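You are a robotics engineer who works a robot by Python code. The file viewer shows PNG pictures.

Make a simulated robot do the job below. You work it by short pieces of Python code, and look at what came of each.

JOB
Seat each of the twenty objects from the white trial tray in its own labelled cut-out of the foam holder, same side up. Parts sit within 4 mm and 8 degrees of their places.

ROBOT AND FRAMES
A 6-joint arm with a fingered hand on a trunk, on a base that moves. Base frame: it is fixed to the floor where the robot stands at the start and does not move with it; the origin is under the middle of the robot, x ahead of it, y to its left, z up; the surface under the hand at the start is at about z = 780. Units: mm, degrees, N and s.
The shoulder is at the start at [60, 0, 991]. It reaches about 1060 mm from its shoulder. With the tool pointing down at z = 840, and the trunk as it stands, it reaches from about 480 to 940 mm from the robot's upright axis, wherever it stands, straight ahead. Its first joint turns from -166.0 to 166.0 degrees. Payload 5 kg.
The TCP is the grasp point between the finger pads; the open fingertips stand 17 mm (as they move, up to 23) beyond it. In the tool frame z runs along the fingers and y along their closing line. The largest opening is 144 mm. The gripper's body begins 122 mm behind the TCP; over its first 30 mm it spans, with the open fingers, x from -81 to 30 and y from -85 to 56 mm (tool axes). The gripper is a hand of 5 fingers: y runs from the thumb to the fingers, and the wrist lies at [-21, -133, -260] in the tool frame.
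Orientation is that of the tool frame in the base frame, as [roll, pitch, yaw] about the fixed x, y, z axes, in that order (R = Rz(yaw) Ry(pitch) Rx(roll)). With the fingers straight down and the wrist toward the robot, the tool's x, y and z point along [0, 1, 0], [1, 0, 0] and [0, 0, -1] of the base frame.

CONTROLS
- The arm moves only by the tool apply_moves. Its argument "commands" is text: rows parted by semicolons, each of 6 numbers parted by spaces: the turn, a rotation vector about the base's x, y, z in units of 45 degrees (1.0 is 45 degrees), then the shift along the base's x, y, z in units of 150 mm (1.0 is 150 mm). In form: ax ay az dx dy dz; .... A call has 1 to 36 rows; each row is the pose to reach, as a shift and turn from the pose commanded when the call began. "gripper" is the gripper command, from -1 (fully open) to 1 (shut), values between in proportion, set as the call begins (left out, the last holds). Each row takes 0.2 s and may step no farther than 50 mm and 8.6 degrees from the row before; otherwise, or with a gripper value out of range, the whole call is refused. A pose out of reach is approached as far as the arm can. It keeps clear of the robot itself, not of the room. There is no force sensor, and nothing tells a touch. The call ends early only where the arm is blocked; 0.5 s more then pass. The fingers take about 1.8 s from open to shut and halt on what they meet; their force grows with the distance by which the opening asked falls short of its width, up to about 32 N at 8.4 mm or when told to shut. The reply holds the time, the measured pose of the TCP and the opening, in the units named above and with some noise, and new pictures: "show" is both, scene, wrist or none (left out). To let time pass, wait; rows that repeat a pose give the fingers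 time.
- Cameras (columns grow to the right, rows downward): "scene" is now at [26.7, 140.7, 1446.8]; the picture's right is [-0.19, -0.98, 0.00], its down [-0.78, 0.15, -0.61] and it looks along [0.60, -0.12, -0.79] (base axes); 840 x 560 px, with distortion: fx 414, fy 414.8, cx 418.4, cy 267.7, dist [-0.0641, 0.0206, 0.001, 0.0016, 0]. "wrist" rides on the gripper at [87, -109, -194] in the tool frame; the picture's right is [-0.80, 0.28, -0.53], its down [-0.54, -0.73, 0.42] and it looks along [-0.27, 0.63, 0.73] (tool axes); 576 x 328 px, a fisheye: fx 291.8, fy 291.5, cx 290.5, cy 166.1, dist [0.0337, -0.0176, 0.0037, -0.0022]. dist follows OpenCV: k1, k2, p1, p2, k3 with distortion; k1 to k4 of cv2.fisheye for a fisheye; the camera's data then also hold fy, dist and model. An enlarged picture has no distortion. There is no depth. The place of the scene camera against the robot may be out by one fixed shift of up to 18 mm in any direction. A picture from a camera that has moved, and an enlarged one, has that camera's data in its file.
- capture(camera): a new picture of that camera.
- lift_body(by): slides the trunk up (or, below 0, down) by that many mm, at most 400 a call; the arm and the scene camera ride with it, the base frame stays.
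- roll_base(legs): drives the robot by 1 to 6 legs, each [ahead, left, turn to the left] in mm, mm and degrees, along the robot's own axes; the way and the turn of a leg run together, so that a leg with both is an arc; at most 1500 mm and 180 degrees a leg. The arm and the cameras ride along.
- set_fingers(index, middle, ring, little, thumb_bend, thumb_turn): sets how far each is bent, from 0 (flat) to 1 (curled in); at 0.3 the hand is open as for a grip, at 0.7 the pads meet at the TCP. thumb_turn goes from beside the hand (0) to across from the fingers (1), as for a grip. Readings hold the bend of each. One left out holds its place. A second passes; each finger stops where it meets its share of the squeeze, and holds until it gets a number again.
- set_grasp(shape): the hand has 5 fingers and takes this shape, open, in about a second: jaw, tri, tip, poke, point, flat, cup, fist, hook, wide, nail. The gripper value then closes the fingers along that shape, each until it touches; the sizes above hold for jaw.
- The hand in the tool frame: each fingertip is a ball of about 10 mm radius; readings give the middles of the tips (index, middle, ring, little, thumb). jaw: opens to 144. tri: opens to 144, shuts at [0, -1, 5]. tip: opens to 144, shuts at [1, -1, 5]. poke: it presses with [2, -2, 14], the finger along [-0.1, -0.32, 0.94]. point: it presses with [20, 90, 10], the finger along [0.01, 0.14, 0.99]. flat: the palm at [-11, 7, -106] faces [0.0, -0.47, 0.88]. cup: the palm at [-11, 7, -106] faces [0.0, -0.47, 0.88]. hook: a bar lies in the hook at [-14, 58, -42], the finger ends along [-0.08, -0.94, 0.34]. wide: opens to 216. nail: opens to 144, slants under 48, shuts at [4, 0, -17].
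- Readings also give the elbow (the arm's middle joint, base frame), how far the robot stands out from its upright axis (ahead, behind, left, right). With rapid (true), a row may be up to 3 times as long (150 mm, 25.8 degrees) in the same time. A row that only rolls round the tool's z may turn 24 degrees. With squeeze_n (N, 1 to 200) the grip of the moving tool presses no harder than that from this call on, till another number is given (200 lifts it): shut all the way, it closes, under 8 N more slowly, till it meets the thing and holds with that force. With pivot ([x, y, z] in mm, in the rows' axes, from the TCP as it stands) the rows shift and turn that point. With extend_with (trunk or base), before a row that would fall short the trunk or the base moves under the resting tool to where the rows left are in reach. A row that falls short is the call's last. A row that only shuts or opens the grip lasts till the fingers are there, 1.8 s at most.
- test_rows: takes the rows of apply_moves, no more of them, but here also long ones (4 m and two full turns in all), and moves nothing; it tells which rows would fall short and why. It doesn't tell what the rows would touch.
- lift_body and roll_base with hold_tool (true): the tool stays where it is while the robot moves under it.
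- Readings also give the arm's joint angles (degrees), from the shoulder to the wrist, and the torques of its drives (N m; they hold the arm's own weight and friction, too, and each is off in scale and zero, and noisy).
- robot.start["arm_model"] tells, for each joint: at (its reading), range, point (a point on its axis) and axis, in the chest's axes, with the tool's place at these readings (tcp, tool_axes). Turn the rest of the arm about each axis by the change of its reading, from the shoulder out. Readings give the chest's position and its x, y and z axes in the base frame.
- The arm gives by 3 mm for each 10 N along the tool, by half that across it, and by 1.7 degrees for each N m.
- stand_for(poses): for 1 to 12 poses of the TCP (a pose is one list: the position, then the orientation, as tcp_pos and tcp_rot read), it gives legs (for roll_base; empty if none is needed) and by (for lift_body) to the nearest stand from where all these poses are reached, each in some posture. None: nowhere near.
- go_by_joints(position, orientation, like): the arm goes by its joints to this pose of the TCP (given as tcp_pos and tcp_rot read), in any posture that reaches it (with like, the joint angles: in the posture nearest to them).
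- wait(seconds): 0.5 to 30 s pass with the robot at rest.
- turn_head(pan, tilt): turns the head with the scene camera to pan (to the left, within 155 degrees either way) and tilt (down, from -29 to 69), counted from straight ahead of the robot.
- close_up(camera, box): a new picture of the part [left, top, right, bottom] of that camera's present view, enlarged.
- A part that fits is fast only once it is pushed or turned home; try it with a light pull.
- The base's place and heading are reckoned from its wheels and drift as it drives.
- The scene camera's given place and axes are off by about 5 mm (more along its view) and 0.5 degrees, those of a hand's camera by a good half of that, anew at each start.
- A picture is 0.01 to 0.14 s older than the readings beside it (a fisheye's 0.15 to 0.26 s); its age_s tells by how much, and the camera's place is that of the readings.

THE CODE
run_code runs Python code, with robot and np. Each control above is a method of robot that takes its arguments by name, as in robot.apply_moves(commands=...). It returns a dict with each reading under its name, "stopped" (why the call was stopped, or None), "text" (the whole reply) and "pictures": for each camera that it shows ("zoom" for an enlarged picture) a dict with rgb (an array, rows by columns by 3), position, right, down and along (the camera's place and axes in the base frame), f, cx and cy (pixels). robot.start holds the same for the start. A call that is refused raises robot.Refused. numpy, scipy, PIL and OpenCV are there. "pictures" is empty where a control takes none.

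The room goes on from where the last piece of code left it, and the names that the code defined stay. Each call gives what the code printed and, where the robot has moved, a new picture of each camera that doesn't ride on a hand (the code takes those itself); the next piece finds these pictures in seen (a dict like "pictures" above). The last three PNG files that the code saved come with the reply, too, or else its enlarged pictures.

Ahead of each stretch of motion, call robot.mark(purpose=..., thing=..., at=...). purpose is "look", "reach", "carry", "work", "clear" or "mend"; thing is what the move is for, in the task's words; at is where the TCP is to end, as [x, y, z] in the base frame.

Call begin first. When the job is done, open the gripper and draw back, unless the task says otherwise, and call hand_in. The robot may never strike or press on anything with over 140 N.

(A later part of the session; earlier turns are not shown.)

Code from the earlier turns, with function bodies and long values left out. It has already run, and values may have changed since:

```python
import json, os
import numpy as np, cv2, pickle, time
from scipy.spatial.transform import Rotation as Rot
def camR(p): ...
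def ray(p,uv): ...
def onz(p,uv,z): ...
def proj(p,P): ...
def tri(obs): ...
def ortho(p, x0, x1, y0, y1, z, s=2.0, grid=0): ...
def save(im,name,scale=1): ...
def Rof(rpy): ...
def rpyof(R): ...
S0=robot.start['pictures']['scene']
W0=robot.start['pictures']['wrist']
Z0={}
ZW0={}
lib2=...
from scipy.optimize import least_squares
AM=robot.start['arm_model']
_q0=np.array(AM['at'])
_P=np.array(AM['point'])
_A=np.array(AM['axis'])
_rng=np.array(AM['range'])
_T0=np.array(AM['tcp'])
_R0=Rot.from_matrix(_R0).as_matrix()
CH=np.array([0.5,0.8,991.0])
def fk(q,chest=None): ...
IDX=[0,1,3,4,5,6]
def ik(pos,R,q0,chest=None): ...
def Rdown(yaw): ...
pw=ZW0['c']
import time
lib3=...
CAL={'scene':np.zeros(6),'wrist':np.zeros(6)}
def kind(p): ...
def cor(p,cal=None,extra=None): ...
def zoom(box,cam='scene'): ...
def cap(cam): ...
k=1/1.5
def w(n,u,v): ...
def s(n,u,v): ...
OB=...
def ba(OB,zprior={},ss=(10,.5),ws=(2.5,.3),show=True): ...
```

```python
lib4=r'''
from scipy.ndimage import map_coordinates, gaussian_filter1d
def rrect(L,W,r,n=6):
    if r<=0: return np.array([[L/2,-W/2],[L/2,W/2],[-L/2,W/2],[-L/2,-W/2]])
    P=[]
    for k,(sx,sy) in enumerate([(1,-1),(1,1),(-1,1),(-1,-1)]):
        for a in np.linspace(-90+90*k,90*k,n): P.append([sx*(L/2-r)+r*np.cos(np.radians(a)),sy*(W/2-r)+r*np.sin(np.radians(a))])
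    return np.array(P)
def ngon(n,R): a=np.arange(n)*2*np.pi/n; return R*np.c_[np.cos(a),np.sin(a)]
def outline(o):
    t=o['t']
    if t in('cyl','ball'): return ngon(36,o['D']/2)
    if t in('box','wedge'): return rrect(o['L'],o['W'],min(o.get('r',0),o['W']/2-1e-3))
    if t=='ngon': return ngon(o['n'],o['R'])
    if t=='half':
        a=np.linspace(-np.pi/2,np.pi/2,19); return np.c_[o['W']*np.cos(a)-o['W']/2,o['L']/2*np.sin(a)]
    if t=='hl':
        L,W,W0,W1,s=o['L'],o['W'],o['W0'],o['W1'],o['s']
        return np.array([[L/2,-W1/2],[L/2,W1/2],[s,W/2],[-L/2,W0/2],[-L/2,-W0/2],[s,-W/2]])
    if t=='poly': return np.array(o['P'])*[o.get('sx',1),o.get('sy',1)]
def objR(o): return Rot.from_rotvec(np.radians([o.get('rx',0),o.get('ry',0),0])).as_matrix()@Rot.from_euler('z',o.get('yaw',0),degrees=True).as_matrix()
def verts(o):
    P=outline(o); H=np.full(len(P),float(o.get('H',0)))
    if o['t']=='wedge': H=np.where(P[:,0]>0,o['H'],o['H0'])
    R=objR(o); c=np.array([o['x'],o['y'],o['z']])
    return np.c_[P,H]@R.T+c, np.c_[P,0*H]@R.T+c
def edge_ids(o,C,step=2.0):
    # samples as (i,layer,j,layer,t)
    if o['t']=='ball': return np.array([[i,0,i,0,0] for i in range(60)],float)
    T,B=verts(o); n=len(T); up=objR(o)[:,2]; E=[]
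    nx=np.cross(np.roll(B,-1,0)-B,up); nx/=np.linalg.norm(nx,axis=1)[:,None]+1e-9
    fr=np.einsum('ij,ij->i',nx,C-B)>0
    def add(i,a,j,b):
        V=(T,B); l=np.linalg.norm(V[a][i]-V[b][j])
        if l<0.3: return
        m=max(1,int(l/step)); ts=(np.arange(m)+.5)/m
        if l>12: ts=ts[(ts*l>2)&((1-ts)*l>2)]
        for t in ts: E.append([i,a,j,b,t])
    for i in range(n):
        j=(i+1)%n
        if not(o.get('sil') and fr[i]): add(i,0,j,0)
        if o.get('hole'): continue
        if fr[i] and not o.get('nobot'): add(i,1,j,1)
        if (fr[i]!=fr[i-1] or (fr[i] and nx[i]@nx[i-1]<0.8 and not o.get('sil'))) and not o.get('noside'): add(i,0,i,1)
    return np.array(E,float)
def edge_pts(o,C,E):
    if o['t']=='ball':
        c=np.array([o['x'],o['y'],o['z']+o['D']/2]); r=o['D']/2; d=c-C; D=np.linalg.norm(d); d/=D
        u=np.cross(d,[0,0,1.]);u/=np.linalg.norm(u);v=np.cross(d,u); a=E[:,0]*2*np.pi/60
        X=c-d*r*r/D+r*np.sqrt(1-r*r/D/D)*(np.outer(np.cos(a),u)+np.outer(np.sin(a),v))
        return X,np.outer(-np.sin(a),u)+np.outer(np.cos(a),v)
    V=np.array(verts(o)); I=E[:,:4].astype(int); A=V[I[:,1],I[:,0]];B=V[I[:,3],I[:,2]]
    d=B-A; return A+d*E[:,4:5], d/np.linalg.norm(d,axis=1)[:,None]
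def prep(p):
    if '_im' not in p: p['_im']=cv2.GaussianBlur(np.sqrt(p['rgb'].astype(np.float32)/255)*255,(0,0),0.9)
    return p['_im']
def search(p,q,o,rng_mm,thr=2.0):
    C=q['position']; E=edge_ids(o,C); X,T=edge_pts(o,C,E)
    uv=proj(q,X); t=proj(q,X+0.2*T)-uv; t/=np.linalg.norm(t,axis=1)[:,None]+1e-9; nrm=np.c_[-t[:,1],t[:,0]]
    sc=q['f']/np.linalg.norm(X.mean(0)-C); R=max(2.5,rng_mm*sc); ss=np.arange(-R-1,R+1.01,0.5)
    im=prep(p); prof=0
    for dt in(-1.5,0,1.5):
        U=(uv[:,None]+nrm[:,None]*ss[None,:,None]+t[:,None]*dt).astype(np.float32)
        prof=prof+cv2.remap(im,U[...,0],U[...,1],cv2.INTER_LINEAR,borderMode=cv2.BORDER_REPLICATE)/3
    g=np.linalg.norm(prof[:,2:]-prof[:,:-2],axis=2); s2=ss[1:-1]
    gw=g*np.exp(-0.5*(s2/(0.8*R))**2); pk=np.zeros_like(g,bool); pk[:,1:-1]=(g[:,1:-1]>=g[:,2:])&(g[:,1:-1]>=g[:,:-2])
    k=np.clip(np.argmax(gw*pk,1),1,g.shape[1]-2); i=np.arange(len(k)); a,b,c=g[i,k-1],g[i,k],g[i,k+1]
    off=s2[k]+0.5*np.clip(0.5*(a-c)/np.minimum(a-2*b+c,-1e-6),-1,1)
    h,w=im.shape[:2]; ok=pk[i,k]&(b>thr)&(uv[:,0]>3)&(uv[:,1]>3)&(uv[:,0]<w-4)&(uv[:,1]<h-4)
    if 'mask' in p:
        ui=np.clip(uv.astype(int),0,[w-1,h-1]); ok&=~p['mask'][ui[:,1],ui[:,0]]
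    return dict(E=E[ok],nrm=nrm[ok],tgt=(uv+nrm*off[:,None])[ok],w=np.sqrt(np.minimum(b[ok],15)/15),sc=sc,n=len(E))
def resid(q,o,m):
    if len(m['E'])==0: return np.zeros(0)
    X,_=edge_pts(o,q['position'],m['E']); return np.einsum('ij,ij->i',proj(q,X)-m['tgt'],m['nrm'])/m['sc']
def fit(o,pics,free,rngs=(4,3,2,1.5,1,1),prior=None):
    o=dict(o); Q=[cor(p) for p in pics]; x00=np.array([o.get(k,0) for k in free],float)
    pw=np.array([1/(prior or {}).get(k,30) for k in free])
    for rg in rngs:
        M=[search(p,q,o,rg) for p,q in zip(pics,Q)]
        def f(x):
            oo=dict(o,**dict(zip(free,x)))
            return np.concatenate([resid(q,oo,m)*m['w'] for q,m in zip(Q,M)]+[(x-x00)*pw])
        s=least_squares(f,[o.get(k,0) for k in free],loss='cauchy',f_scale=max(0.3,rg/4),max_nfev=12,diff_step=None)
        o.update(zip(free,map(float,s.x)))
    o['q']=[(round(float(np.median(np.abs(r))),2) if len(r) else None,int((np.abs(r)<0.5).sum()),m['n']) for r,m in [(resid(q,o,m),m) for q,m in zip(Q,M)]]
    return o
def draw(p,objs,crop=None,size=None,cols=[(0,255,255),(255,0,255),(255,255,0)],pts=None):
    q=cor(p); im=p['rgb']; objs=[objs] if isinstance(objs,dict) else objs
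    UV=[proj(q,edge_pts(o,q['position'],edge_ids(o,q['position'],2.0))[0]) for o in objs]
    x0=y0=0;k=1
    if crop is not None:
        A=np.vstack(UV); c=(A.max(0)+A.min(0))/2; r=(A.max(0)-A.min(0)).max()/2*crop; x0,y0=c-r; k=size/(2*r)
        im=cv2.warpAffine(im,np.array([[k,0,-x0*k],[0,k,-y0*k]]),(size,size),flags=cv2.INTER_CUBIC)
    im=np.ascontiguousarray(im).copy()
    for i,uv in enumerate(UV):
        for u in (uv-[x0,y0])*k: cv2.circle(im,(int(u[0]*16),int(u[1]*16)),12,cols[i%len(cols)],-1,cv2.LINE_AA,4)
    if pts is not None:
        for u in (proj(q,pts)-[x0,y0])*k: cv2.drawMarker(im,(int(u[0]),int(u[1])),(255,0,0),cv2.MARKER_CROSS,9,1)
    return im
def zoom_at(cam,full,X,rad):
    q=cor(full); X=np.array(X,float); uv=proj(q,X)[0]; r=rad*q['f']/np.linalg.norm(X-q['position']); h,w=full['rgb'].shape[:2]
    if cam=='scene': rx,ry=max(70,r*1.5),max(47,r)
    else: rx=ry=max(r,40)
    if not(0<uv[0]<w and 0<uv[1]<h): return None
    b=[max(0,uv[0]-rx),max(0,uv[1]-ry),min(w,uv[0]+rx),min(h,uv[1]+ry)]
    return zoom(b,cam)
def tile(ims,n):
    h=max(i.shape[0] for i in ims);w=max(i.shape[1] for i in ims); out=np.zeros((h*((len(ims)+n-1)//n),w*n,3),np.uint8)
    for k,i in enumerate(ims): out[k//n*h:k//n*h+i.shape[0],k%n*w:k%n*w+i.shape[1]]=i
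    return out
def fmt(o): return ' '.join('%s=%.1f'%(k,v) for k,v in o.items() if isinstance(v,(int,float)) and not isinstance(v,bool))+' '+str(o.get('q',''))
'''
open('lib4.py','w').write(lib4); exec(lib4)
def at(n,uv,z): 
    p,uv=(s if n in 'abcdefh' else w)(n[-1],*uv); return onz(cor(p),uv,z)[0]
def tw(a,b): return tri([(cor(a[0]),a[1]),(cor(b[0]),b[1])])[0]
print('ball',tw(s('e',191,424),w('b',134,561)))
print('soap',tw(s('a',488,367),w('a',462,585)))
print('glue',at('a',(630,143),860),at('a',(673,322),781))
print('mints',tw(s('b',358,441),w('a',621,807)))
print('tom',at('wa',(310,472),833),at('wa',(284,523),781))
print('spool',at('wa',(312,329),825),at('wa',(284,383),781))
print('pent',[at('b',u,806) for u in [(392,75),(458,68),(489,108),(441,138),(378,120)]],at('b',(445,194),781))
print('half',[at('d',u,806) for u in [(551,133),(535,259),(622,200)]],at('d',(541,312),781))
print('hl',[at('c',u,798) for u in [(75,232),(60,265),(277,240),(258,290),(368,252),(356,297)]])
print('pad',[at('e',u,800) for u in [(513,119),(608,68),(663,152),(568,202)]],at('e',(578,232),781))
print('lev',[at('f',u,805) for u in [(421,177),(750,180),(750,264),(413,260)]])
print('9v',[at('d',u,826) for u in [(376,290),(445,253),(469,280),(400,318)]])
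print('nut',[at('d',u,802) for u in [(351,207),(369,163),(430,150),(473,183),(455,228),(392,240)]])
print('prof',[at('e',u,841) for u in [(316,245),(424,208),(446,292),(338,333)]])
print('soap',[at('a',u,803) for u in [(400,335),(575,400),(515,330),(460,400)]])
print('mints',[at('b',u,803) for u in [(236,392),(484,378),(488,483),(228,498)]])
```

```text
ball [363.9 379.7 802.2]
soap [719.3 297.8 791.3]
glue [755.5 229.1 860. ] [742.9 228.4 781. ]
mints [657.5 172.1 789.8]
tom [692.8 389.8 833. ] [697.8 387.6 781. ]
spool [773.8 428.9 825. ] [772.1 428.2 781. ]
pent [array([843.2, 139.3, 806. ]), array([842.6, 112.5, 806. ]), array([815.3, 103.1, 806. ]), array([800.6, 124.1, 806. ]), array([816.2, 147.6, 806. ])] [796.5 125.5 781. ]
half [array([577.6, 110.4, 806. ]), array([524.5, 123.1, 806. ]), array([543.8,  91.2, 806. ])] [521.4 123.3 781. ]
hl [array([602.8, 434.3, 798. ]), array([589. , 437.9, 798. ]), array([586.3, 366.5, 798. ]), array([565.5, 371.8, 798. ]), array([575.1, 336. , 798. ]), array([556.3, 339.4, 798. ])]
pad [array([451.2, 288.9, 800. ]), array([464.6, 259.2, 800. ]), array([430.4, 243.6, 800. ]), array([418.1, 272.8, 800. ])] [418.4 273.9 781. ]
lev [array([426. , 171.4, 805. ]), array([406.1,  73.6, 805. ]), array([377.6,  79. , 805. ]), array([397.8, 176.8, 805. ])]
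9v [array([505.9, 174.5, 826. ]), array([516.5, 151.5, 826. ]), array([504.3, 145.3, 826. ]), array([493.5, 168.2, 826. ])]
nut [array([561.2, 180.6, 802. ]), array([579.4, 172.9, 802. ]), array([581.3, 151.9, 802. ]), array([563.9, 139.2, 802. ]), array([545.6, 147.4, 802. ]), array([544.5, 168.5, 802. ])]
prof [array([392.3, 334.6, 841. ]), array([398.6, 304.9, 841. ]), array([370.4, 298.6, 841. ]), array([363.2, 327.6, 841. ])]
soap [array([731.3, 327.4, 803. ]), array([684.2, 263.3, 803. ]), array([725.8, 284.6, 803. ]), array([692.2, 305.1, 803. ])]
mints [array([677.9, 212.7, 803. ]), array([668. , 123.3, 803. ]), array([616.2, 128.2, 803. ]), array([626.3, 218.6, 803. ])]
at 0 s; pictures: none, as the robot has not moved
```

```python
ZF=781.0
OBJ=dict(
ball=dict(t='ball',x=364,y=379.7,D=43),
profile=dict(t='box',x=381.3,y=316.5,L=30,W=30,H=60,yaw=12,sil=0),
cork=dict(t='cyl',x=368.3,y=209.3,D=22,H=42),
level=dict(t='box',x=401.9,y=125.2,L=100,W=29,H=24,yaw=78.5),
padlock=dict(t='box',x=441,y=266,L=33,W=38,H=19,yaw=-66),
wedge=dict(t='wedge',x=467.5,y=360,L=97,W=34,H=31,H0=4,yaw=-39),
v9=dict(t='box',x=505,y=160,L=26,W=15,H=45,yaw=-65),
nut=dict(t='ngon',n=6,x=562.7,y=160,R=20.8,H=21,yaw=35),
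half=dict(t='half',x=548,y=104,L=55,W=27,H=25,yaw=-103.5),
triangle=dict(t='ngon',n=3,x=561.6,y=231.3,R=29,H=26,yaw=77),
dbat=dict(t='cyl',x=568,y=296.8,D=33,H=56),
hl=dict(t='hl',x=581,y=386.5,L=104,W=24,W0=17,W1=20,s=18,H=17,yaw=-107),
mints=dict(t='box',x=647,y=170.7,L=91,W=53,r=9,H=22,yaw=84),
soap=dict(t='box',x=708,y=295,L=78,W=46,r=22,H=22,yaw=52),
tomato=dict(t='cyl',x=695,y=388.5,D=52,H=50),
glue=dict(t='cyl',x=745,y=228.5,D=26,H=85),
spool=dict(t='cyl',x=773,y=428.5,D=36,H=45),
eraser=dict(t='box',x=762,y=151.5,L=61,W=22,H=15,yaw=87),
cube=dict(t='box',x=820,y=260,L=39,W=39,H=36,yaw=-17),
pentagon=dict(t='ngon',n=5,x=823.5,y=125.3,R=23.5,H=25,yaw=36+0))
for o in OBJ.values(): o['z']=ZF
PIC={n:[] for n in OBJ}
for n,o in OBJ.items():
    c=[o['x'],o['y'],ZF+o.get('H',43)/2]; rad=max(o.get('L',0),o.get('H',0),o.get('D',0),2*o.get('R',0))/2+22
    PIC[n]=[zoom_at('scene',S0,c,rad),zoom_at('wrist',W0,c,rad)]
DIM={'ball':['D'],'cyl':['D','H'],'box':['L','W','H','yaw'],'wedge':['L','W','H','H0','yaw'],'ngon':['R','H','yaw'],'half':['L','W','H','yaw'],'hl':['L','W','W0','W1','s','H','yaw']}
USE={n:[0,1] for n in OBJ}
for n in('spool','tomato'):USE[n]=[1]
for n in('pentagon','half','level'):USE[n]=[0]
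t0=time.time()
for n,o in OBJ.items():
    OBJ[n]=fit(o,[PIC[n][i] for i in USE[n]],['x','y']+DIM[o['t']]+(['r'] if 'r' in o else []),rngs=(5,4,3,2,1.5,1))
    print(n,fmt(OBJ[n]))
print(time.time()-t0)
save(tile([draw(PIC[n][0],OBJ[n],1.3,300) for n in OBJ],5),'z1.png')
save(tile([draw(PIC[n][1],OBJ[n],1.3,300) for n in OBJ],5),'z2.png')
```

```text
ball x=364.6 y=379.5 D=42.8 z=781.0 [(0.24, 57, 60), (0.09, 60, 60)]
profile x=380.8 y=317.6 L=29.3 W=29.8 H=61.4 yaw=16.6 sil=0.0 z=781.0 [(0.12, 118, 156), (0.22, 107, 156)]
Traceback (most recent call last):
  File "code7", line 35, in <module>
    OBJ[n]=fit(o,[PIC[n][i] for i in USE[n]],['x','y']+DIM[o['t']]+(['r'] if 'r' in o else []),rngs=(5,4,3,2,1.5,1))
           ~~~^^^^^^^^^^^^^^^^^^^^^^^^^^^^^^^^^^^^^^^^^^^^^^^^^^^^^^^^^^^^^^^^^^^^^^^^^^^^^^^^^^^^^^^^^^^^^^^^^^^^^^
TypeError: 'NoneType' object is not subscriptable
at 0 s; pictures: 049_zoom.png, 050_zoom.png, 051_zoom.png
```

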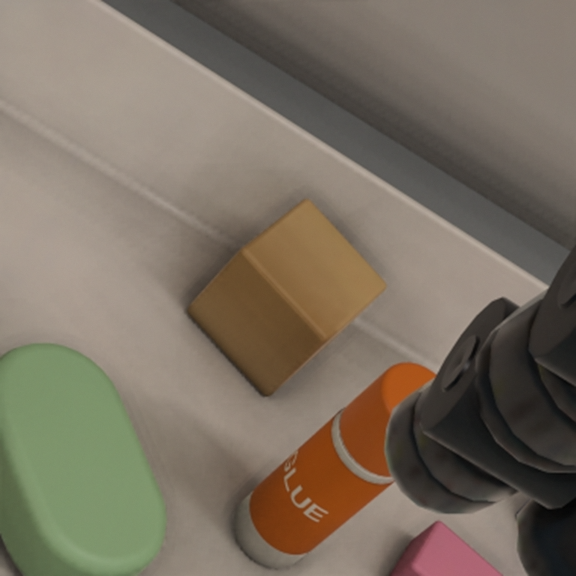

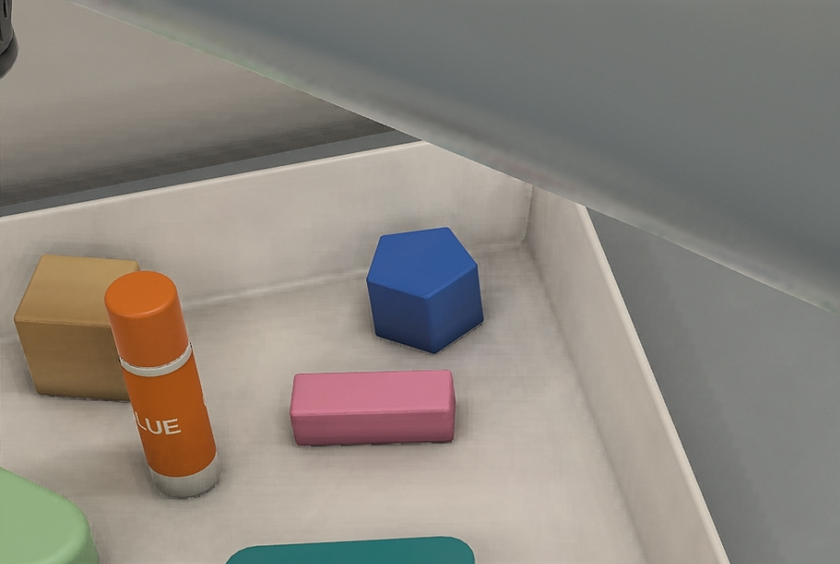

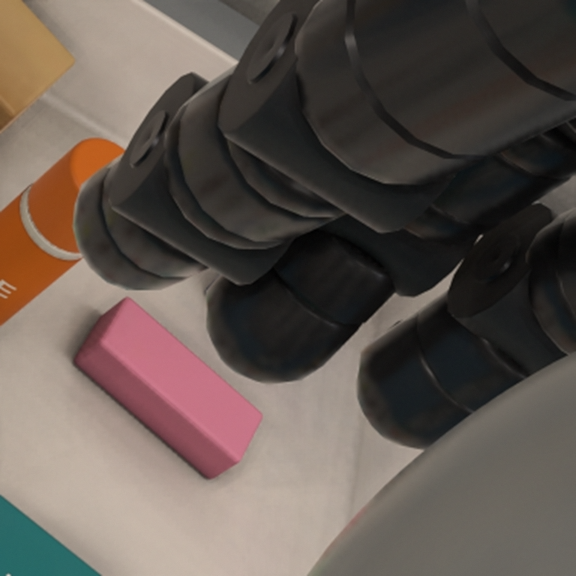

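```python
for n in OBJ:
    if PIC[n][1] is None: PIC[n][1]=ZW0['b']; print('fallback',n)
t0=time.time()
for n,o in OBJ.items():
    OBJ[n]=fit(o,[PIC[n][i] for i in USE[n]],['x','y']+DIM[o['t']]+(['r'] if 'r' in o else []),rngs=(5,4,3,2,1.5,1))
    print(n,fmt(OBJ[n]))
print(time.time()-t0)
save(tile([draw(PIC[n][0],OBJ[n],1.3,300) for n in OBJ],5),'z1.png')
save(tile([draw(PIC[n][1],OBJ[n],1.3,300) for n in OBJ],5),'z2.png')
```

```text
fallback cork
fallback level
ball x=364.6 y=379.5 D=42.8 z=781.0 [(0.24, 57, 60), (0.09, 60, 60)]
profile x=380.8 y=317.6 L=29.3 W=29.8 H=61.4 yaw=16.6 sil=0.0 z=781.0 [(0.12, 116, 156), (0.23, 107, 156)]
cork x=368.0 y=208.6 D=20.5 H=43.9 z=781.0 [(0.1, 81, 92), (0.21, 73, 91)]
level x=402.1 y=125.3 L=99.8 W=27.8 H=24.8 yaw=78.5 z=781.0 [(0.04, 204, 204)]
padlock x=442.2 y=267.4 L=33.0 W=35.2 H=19.9 yaw=-65.9 z=781.0 [(0.31, 83, 108), (0.3, 76, 108)]
wedge x=467.0 y=360.6 L=93.9 W=35.2 H=38.8 H0=-6.5 yaw=-42.7 z=781.0 [(0.11, 136, 212), (0.35, 110, 212)]
v9 x=506.0 y=160.2 L=24.8 W=16.2 H=44.1 yaw=-63.1 z=781.0 [(0.15, 85, 108), (0.17, 87, 108)]
nut n=6.0 x=563.9 y=160.4 R=20.8 H=20.0 yaw=35.6 z=781.0 [(0.15, 79, 104), (0.16, 92, 104)]
half x=544.1 y=104.2 L=53.8 W=27.5 H=29.9 yaw=-103.5 z=781.0 [(0.07, 101, 104)]
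triangle n=3.0 x=560.8 y=231.2 R=29.7 H=28.0 yaw=76.6 z=781.0 [(0.14, 146, 148), (0.23, 99, 114)]
dbat x=567.3 y=296.7 D=33.8 H=56.4 z=781.0 [(0.09, 105, 105), (0.08, 98, 105)]
hl x=582.2 y=388.2 L=103.1 W=26.0 W0=17.0 W1=21.0 s=18.0 H=14.7 yaw=-107.2 z=781.0 [(0.09, 159, 175), (0.09, 154, 175)]
mints x=648.3 y=171.6 L=90.3 W=55.3 r=11.5 H=20.3 yaw=83.3 z=781.0 [(0.22, 119, 180), (0.14, 158, 180)]
soap x=712.5 y=297.1 L=76.9 W=43.9 r=20.8 H=20.4 yaw=48.0 z=781.0 [(0.11, 135, 154), (0.16, 126, 151)]
tomato x=698.1 y=389.6 D=55.4 H=44.6 z=781.0 [(0.09, 120, 146)]
glue x=747.4 y=228.5 D=26.4 H=86.0 z=781.0 [(0.22, 104, 136), (0.12, 100, 136)]
spool x=769.5 y=427.6 D=35.4 H=52.1 z=781.0 [(0.1, 60, 102)]
eraser x=759.7 y=153.1 L=62.6 W=24.7 H=15.8 yaw=81.5 z=781.0 [(0.19, 94, 132), (0.21, 97, 132)]
cube x=815.3 y=261.1 L=40.4 W=38.4 H=37.9 yaw=-16.9 z=781.0 [(0.25, 63, 153), (0.24, 110, 153)]
pentagon n=5.0 x=819.2 y=125.8 R=23.6 H=28.5 yaw=36.7 z=781.0 [(0.12, 108, 113)]
6.625426769256592
at 0 s; pictures: z1.png, z2.png
```

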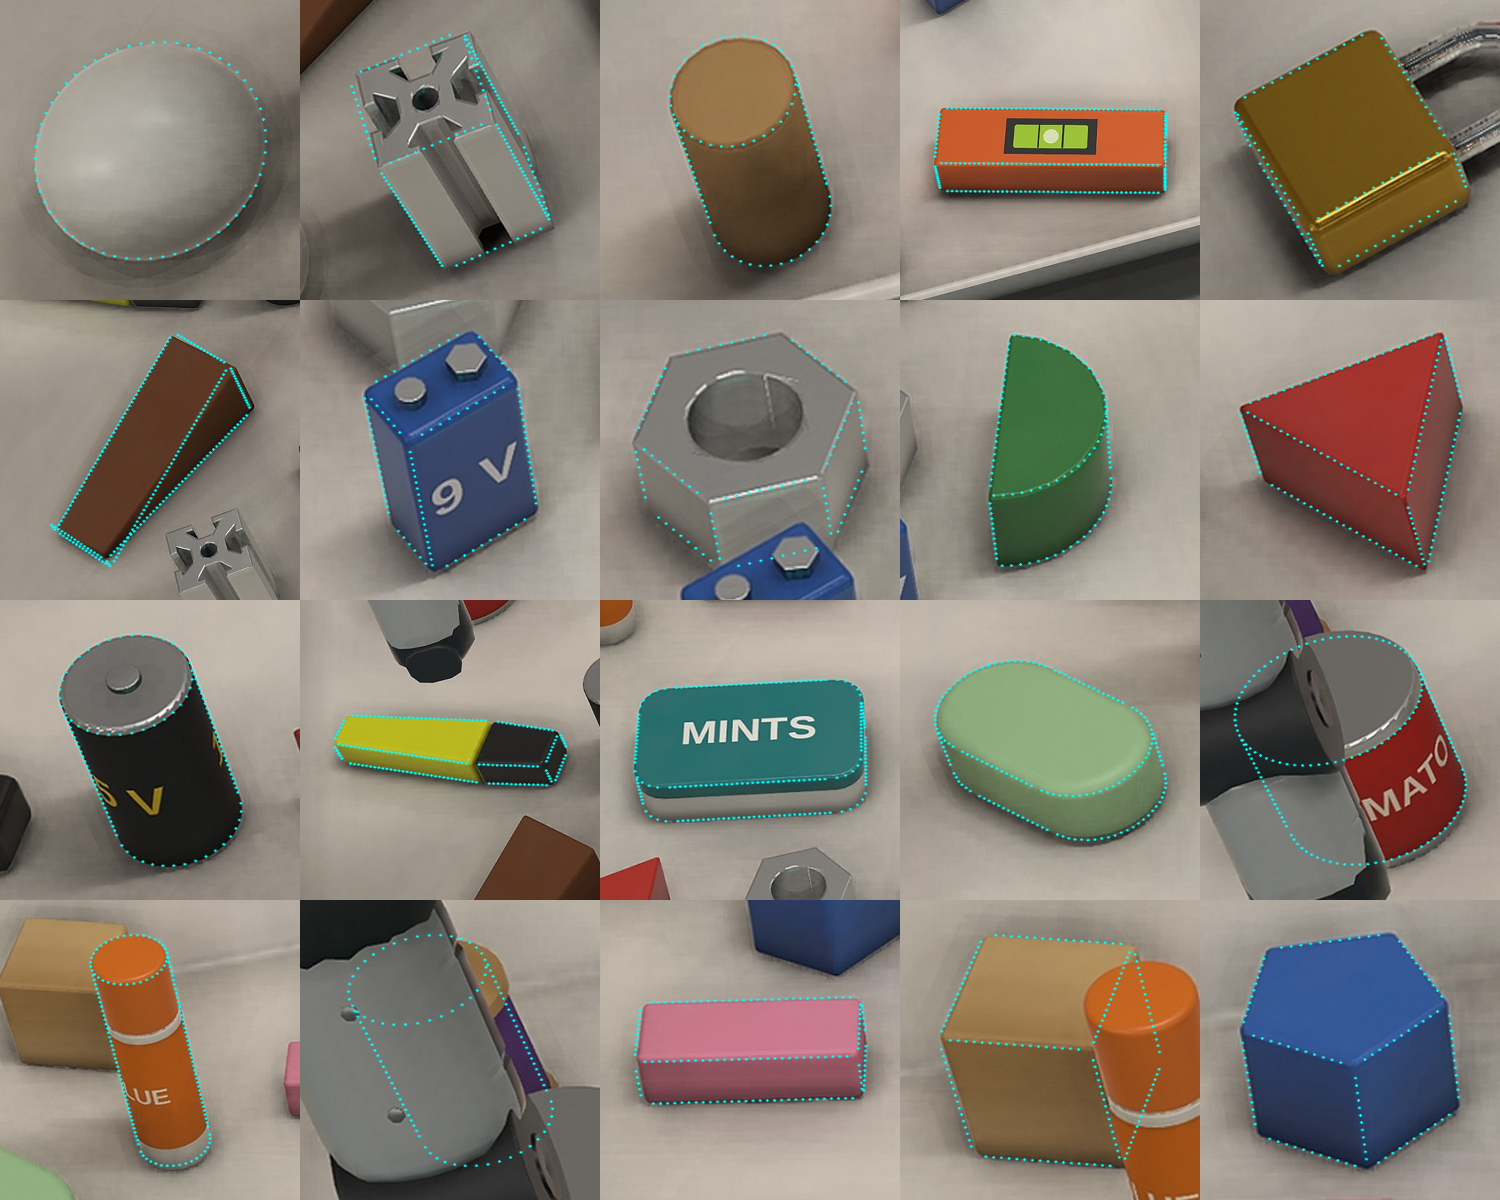

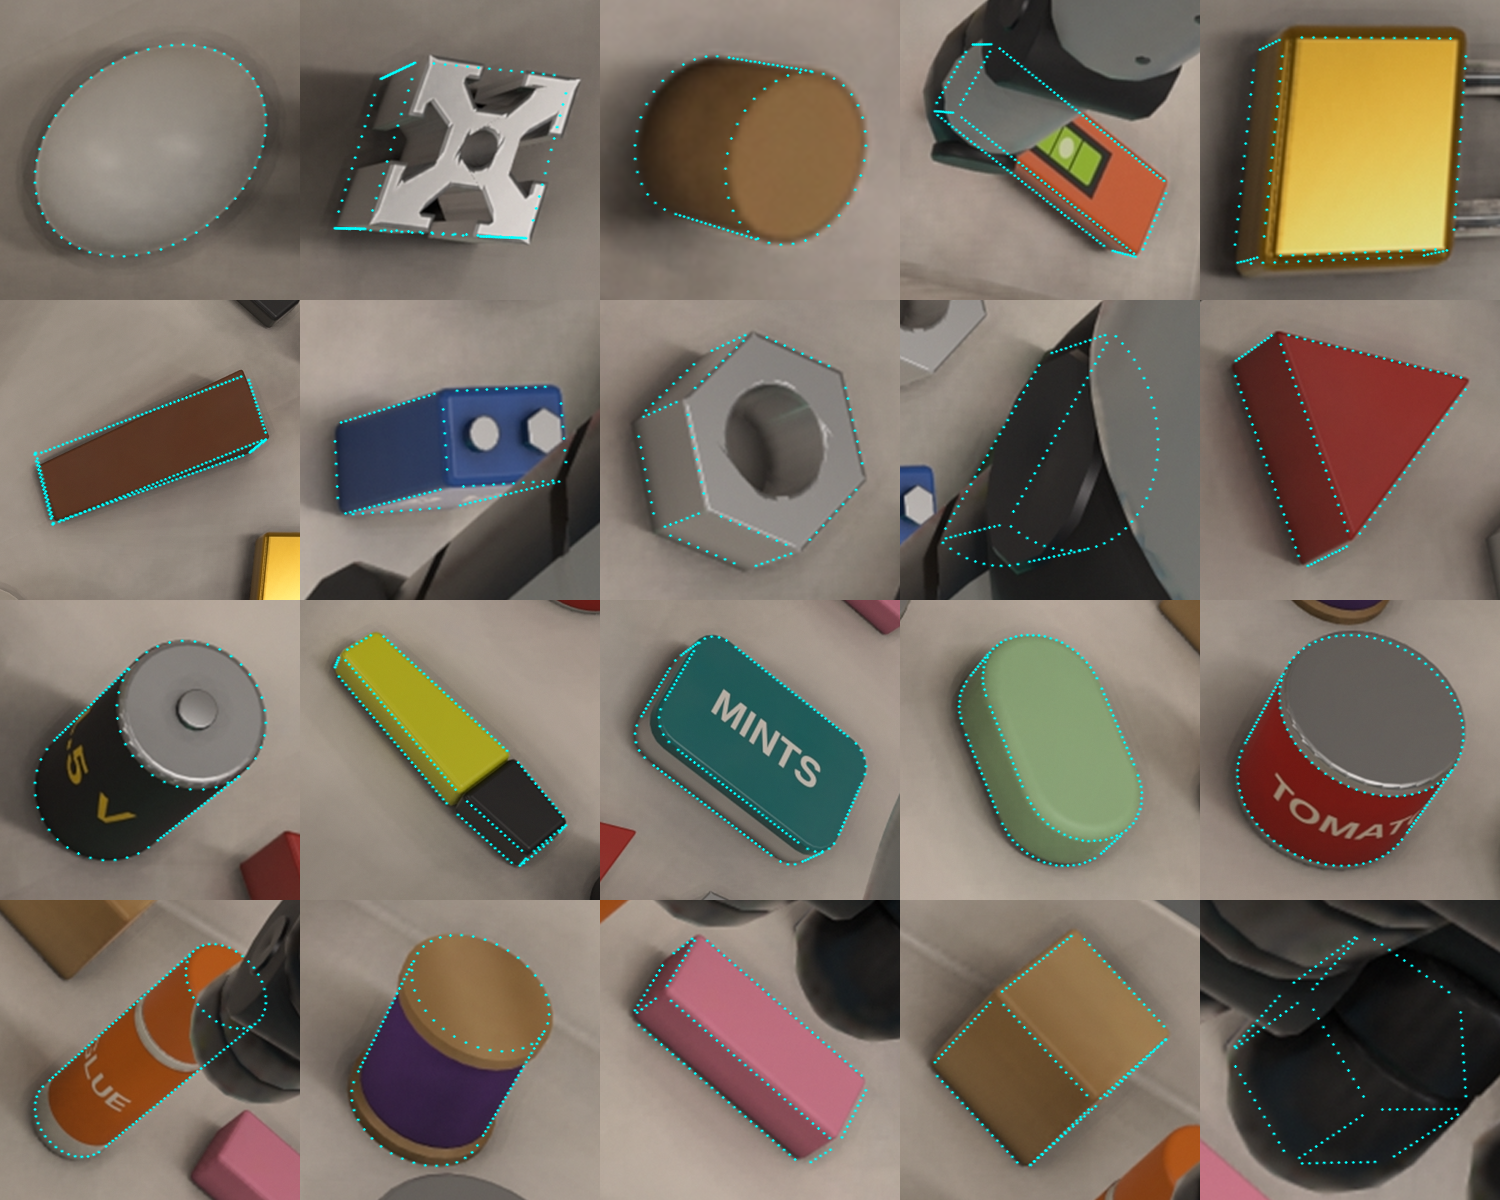

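```python
lib5=r'''
def blend(W,rad=60):
    # W: rows x y z yaw; round the corners
    W=np.array(W,float); out=[W[0]]
    for i in range(1,len(W)-1):
        a,b,c=W[i-1],W[i],W[i+1]; la=np.linalg.norm((b-a)[:3]); lc=np.linalg.norm((c-b)[:3]); r=rad[i-1] if hasattr(rad,'__len__') else rad
        fa=min(r/max(la,1e-6),1.0 if i==1 else .5); fc=min(r/max(lc,1e-6),1.0 if i==len(W)-2 else .5)
        p0=b+(a-b)*fa; p2=b+(c-b)*fc
        for t in np.linspace(0,1,15): out.append((1-t)**2*p0+2*t*(1-t)*b+t*t*p2)
    out.append(W[-1]); out=np.array(out); D=[out[0]]
    for a,b in zip(out[:-1],out[1:]):
        n=int(max(np.linalg.norm((b-a)[:3]),abs(b[3]-a[3])*5.8)/1.0)+1
        if np.abs(b-a).max()>1e-9: D+=list(a+(b-a)*(np.arange(1,n+1)/n)[:,None])
    return np.array(D)
def timed(D,vmax=46,acc=16,v0=6,v1=4):
    ds=np.maximum(np.linalg.norm(np.diff(D[:,:3],axis=0),axis=1),np.abs(np.diff(D[:,3]))*5.85); s=np.r_[0,np.cumsum(ds)]
    v=np.minimum(vmax,np.minimum(np.sqrt(v0**2+2*acc*s),np.sqrt(v1**2+2*acc*(s[-1]-s))))
    t=np.r_[0,np.cumsum(ds/((v[1:]+v[:-1])/2))]; n=max(1,int(np.ceil(t[-1]))); tt=np.arange(1,n+1)/n*t[-1]
    return np.array([np.interp(tt,t,D[:,k]) for k in range(D.shape[1])]).T
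def rows_of(P):
    return '; '.join('0 0 %.5f %.5f %.5f %.5f'%((p[3]-CMD[3])/45,*((p[:3]-CMD[:3])/150)) for p in P)
def yaw_of(r):
    R=Rof(r['tcp_rot']); return np.degrees(np.arctan2(R[1,1],R[0,1]))
LOG=[]
def note(r,quiet=False):
    global LAST
    LAST=r; LOG.append((CMD.copy(),{k:v for k,v in r.items() if k not in('pictures','text')}))
    if not quiet or r['stopped']:
        print('t',r['time'],'stop',r['stopped'],'cmd',CMD,'tcp',r['tcp_pos'],r['tcp_rot'],'w',r['width'],'q',r['joint angles'],'chest',r['chest position'])
        print('   tips',[r['fingertips'][i] for i in(0,1,4)],'bend',r['bend'])
    if r['stopped']: print(r['text'])
    return r
def gval(w): return float(np.clip(1-2*w/144,-1,1))
def plan(W,rad=60,**kw): return timed(blend([CMD]+[list(w) for w in W],rad),**kw)
def run(P,width=None,quiet=False,**kw):
    global CMD
    P=np.atleast_2d(np.array(P,float))
    if width is not None: kw['gripper']=gval(width)
    r=robot.apply_moves(commands=rows_of(P),**kw)
    if not r['stopped']: CMD=P[-1].copy()
    return note(r,quiet)
def check(P):
    r=robot.test_rows(commands=rows_of(P)); return r['text']
def go(W,width=None,rad=60,vmax=46,acc=16,v0=6,v1=4,**kw):
    return run(plan(W,rad,vmax=vmax,acc=acc,v0=v0,v1=v1),width,**kw)
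def mark(purpose,thing,at): robot.mark(purpose=purpose,thing=thing,at=[round(float(a),1) for a in at[:3]])
'''
open('lib5.py','w').write(lib5); exec(lib5)
CMD=np.array([457.0,283.7,1087.0,0.0])
P=plan([[442,267,905,24]]); print(P); print(check(P))
print(robot.test_rows(commands=rows_of([np.array([442,267,803,24.])]))['text'])
print(robot.test_rows(commands=rows_of([np.array([442,267,950,24.]),np.array([490,-240,950,96.]),np.array([490,-240,820,96.])]))['text'])
for pos,yaw in [([442,267,803],24),([470,0,950],60),([480,-240,820],96),([442,267,803],-156),([480,-240,820],-84)]:
    q,e=ik(np.array(pos),Rdown(yaw),_q0); print(pos,yaw,q,round(e,1))
```

```text
[[ 456.   282.6 1075.3    1.5]
 [ 454.   280.4 1050.8    4.8]
 [ 451.   277.  1013.9    9.6]
 [ 447.6  273.2  973.    15. ]
 [ 444.7  270.   937.6   19.7]
 [ 442.8  267.9  914.9   22.7]
 [ 442.   267.   905.    24. ]]
every row is in reach
fingertips at the last pose, as now bent (base frame): [[513.0, 308.0, 900.0], [524.0, 286.0, 899.0], [534.0, 265.0, 905.0], [540.0, 244.0, 931.0], [366.0, 233.0, 902.0]]
every row is in reach
fingertips at the last pose, as now bent (base frame): [[513.0, 308.0, 798.0], [524.0, 286.0, 797.0], [534.0, 265.0, 803.0], [540.0, 244.0, 829.0], [366.0, 233.0, 800.0]]
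would fall short: row 2, 3 (row 2: joint 6 at its end (1 is at the shoulder); short by 24.0 mm and 4.0 degrees; another posture of the arm reaches the last pose; with extend_with the robot looks for a place from which the rows are in reach)
fingertips at the last pose, as now bent (base frame): [[473.0, -160.0, 815.0], [498.0, -157.0, 814.0], [520.0, -153.0, 820.0], [542.0, -154.0, 846.0], [499.0, -322.0, 817.0]]
[442, 267, 803] 24 [-35.8  -1.3   0.  140.1 -58.3   9.9  62.4] 0.0
[470, 0, 950] 60 [  19.2   -7.2    0.   122.1   19.9   75.5 -118.6] 0.0
[480, -240, 820] 96 [  38.    31.2    0.    91.7   -6.6  101.1 -172. ] 14.1
[442, 267, 803] -156 [-34.6  35.5   0.   88.  -31.2 113.9 151.3] 0.0
[480, -240, 820] -84 [ 15.9   6.4   0.  127.8 -67.   51.5  93.7] 0.0
at 0 s; pictures: scene
```

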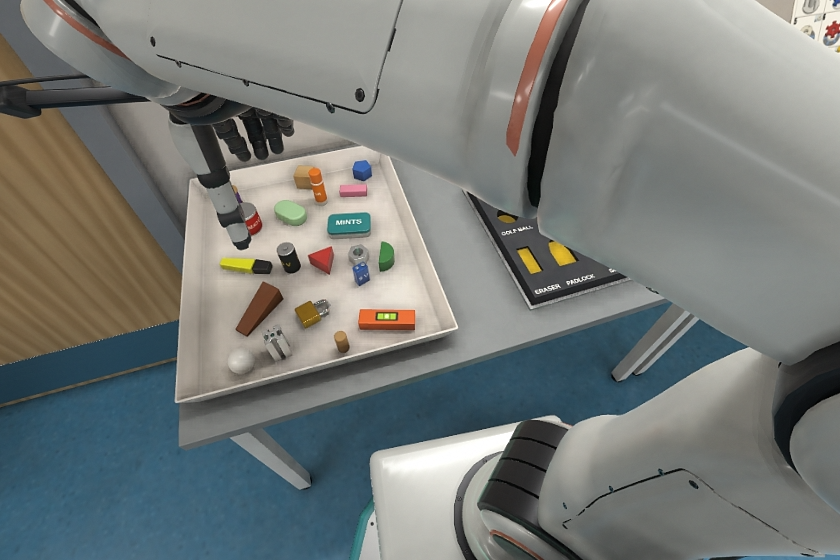

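```python
ZH=[zoom([365,240,470,328],'wrist'),zoom([395,255,485,328],'wrist')]
ims=[ortho(cor(p),380,820,-720,-80,810,1.6,50) for p in [ZW0['c']]]
save(ims[0],'z1.png',1.3)
def sweep(pos,chest=None):
    az=np.degrees(np.arctan2(pos[1],pos[0]-60)); out={}
    y0=int(round((az-40)/15)*15)
    q,e=ik(np.array(pos),Rdown(y0),[-az,20,0,100,-40,60,40],chest)
    for sg in(1,-1):
        qq=q.copy()
        for k in range(0,15):
            y=y0+sg*15*k; qq,e=ik(np.array(pos),Rdown(y),qq,chest); out[y]=(e,qq.copy())
    return out
def show(pos,chest=None):
    o=sweep(pos,chest)
    return ' '.join(('%d'%y+('s' if abs(o[y][1][5])<20 else '')) if o[y][0]<.5 else '.' for y in sorted(o))
for n,o in OBJ.items(): print(n,show([o['x'],o['y'],ZF+max(o.get('H',30)-10,20)]))
for pos in [(474,-168,822),(490,-240,822),(537,-622,825),(590,-160,830),(640,-580,830),(680,-150,860),(740,-590,840)]: print(pos,show(pos))
```

```text
ball . . -165 -150 -135 -120 -105 -90 -75 -60 -45 -30 -15 0 15 30s 45s 60s 75 90 105 120 135 150 165 180 195 210 225
profile . . . -165 -150 -135 -120 -105 -90 -75 -60 -45 -30 -15 0 15 30s 45s 60 75 90 105 120 135 150 165 . . .
cork . . -180 -165 -150 -135 -120 -105 -90 -75 -60 -45 -30 . . . . . . 75 90 105 120 135 150 . . . .
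level . . -195 -180 -165 -150 -135 -120 -105 -90 -75 -60 -45 . . . . . . 60 75 90 105 120 135 . . . .
padlock . . -180 -165 -150 -135 -120 -105 -90 -75 -60 -45 -30 -15 0 15s 30s 45s 60 75 90 105 120 135 150 165 180 195 210
wedge . . . -165 -150 -135 -120 -105 -90 -75 -60 -45 -30 -15 0 15 30s 45s 60 75 90 105 120 135 150 . . . .
v9 . . -195 -180 -165 -150 -135 -120 -105 -90 -75 -60 -45 -30 -15 0s 15s 30s 45 60 75 90 105 120 135 . . . .
nut . . -195 -180 -165 -150 -135 -120 -105 -90 -75 -60 -45 -30 -15 0s 15s 30s 45 60 75 90 105 120 135 . . . .
half . . . -195 -180 -165 -150 -135 -120 -105 -90 -75 -60 -45 -30 -15 0s 15s 30 45 60 75 90 105 120 135 150 165 180
triangle . . -195 -180 -165 -150 -135 -120 -105 -90 -75 -60 -45 -30 -15 0 15s 30s 45 60 75 90 105 120 135 . . . .
dbat . . . -180 -165 -150 -135 -120 -105 -90 -75 -60 -45 -30 -15 0 15s 30s 45 60 75 90 105 120 135 150 . . .
hl . . . . . . . -105 -90 -75 -60 -45 -30 -15 0 15 30s 45s 60 75 90 105 120 135 150 . . . .
mints . . . -195 -180 -165 -150 -135 -120 -105 -90 -75 -60 -45 -30 -15 0s 15s 30s 45 60 75 90 105 120 135 . . .
soap . . . . . . . . . -90 -75 -60 -45 -30 -15 0 15 30 45 60 75 90 105 120 . . . . .
tomato . . . . . . . . . . . -60 -45 -30 -15 0 15 30 45 60 75 90 105 . . . . . .
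glue . . . . . . . . . -90 -75 -60 -45 -30 -15 0 15 30 45 60 75 90 105 . . . . . .
spool . . . . . . . . . . . . . -30 -15 0 15 30 45 60 75 . . . . . . . .
eraser . . . . . . . . . . -90 -75 -60 -45 -30 -15 0 15 30 45 60 75 90 105 . . . . .
cube . . . . . . . . . . . -60 -45 -30 -15 0 15 30 45 60 75 . . . . . . . .
pentagon . . . . . . . . . . . -75 -60 -45 -30 -15 0 15 30 45 60 75 . . . . . . .
(474, -168, 822) . . -240 -225 -210 -195 -180 -165 -150 -135 -120 -105 -90 -75 -60 -45 -30s -15s 0 15 30 45 60 75 90 . . . .
(490, -240, 822) . . . -240 -225 -210 -195 -180 -165 -150 -135 -120 -105 -90 -75 -60 -45s -30s -15s 0 15 30 45 60 75 90 . . .
(537, -622, 825) . . . . . . . . . . . -135 -120 -105 -90 -75 -60 -45 -30 -15 0 . . . . . . . .
(590, -160, 830) . . . -225 -210 -195 -180 -165 -150 -135 -120 -105 -90 -75 -60 -45 -30s -15s 0 15 30 45 60 75 90 . . . .
(640, -580, 830) . . . . . . . . . . . . . -105 -90 -75 -60 -45 -30 -15 0 . . . . . . . .
(680, -150, 860) . . -240 . . . . . -150 -135 -120 -105 -90 -75 -60 -45 -30 -15 0 15 30 45 60 75 90 . . . .
(740, -590, 840) . . . . . . . . . . . . . . . . . . . . . . . . . . . . .
at 0 s; pictures: z1.png
```

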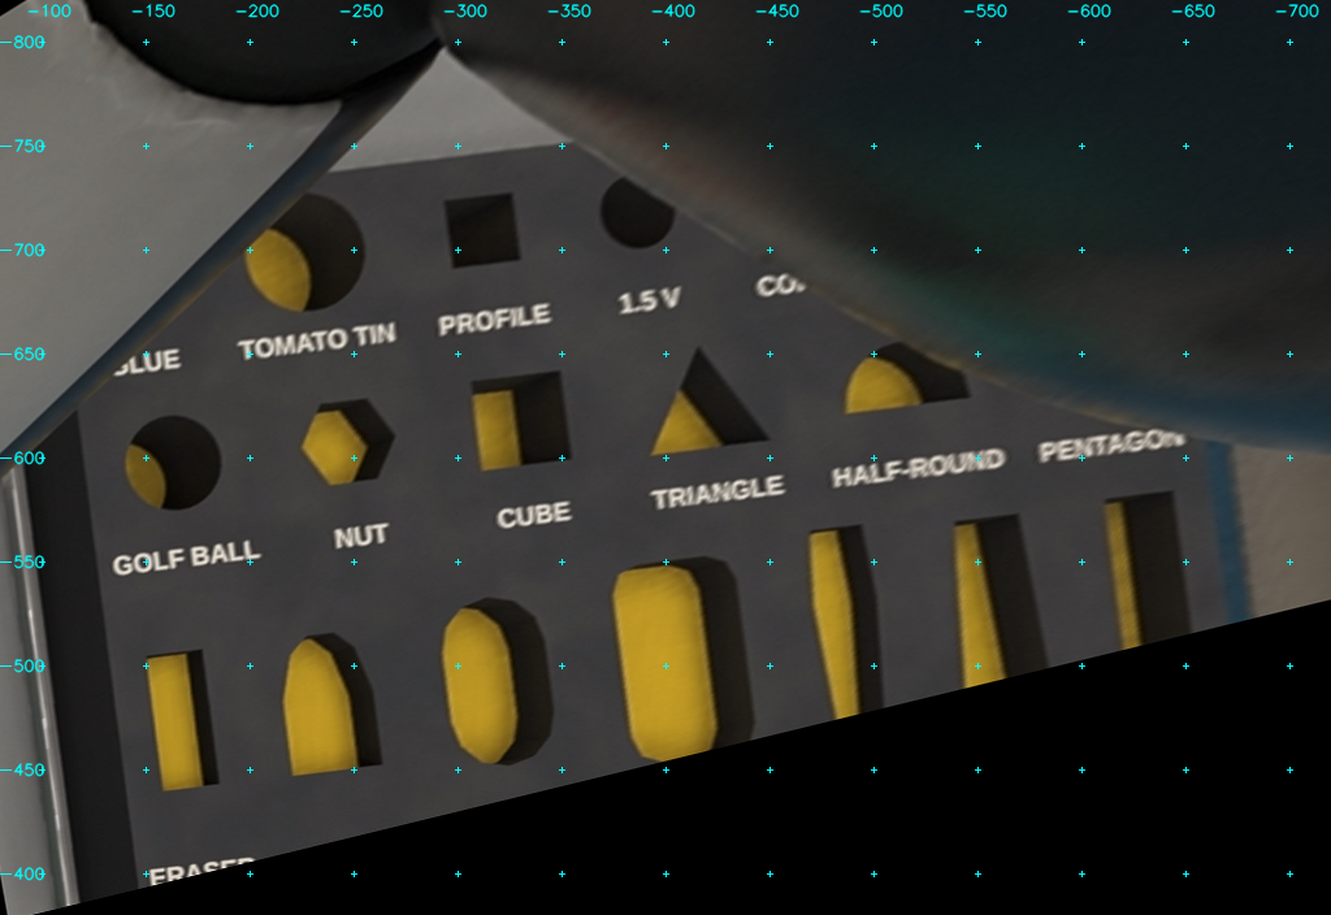

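```python
q=cor(S0)
print('legs',onz(q,[[303,485],[620,378],[640,370]],0))
print('leg tops',onz(q,[[245,435],[680,305]],700))
for z in(200,300,400): print(z,onz(q,[[372,455],[560,416],[372,500],[352,558]],z).tolist())
print('table',onz(q,[[180,447],[670,300],[190,180]],779))
print('wall/table',onz(cor(ZW0['a']),np.array([[190,113],[745,462]])/1.5,779))
print('tray rim',tri([(cor(ZW0['a']),np.array([207,150])/1.5),(cor(S0),(190,180))]))
z=zoom([180,330,720,560]); save(z,'z1.png',1.4)
# capsule model check
def caps(qj,chest=None):
    T,R,Pj=fk(qj,chest)
    return [(Pj[0],Pj[1],75),(Pj[1],Pj[3],62),(Pj[3],Pj[4],68),(Pj[4],Pj[5],50),(Pj[5],Pj[6],48),(Pj[6],T+R@[-20,-10,-110],45)]
im=S0['rgb'].copy()
for a,b,r in caps(_q0):
    for t in np.linspace(0,1,6):
        o=dict(t='ball',D=2*r,x=0,y=0,z=0); c=a+(b-a)*t; o.update(x=c[0],y=c[1],z=c[2]-r)
        X,_=edge_pts(o,q['position'],edge_ids(o,q['position'])); 
        X=X[((X-q['position'])@q['along'])/np.linalg.norm(X-q['position'],axis=1)>0.5]
        if len(X):
            for u in proj(q,X): cv2.circle(im,(int(u[0]),int(u[1])),1,(255,0,0),-1)
save(im,'z2.png')
```

```text
legs [[ 317.9  456.8    0. ]
 [ 456.2 -703.5    0. ]
 [ 469.8 -793.4    0. ]]
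leg tops [[ 273.   403.   700. ]
 [ 371.3 -501.5  700. ]]
200 [[320.51040348114145, 216.7555380567627, 200.0], [321.71090589963165, -350.41070384108906, 200.0], [206.31160826972769, 231.79388473700314, 200.0], [84.81806523431644, 298.617095689094, 200.0]]
300 [[296.5057084112497, 210.8458911920801, 300.0], [297.60973002487674, -310.73888858898124, 300.0], [191.48473034264407, 224.6756507264939, 300.0], [79.75526161245327, 286.12847918130706, 300.0]]
400 [[272.501013341358, 204.9362443273975, 400.0], [273.5085541501219, -271.0670733368735, 400.0], [176.65785241556048, 217.5574167159847, 400.0], [74.69245799059009, 273.63986267352004, 400.0]]
table [[ 245.3  475.9  779. ]
 [ 348.5 -419.8  779. ]
 [ 890.6  547.8  779. ]]
wall/table [[898.4 556.1 779. ]
 [945.2 169.4 779. ]]
tray rim (array([838.6, 523.2, 819.4]), [0.5143758877380136, 0.514375887737993])
at 0 s; pictures: z1.png, z2.png
```

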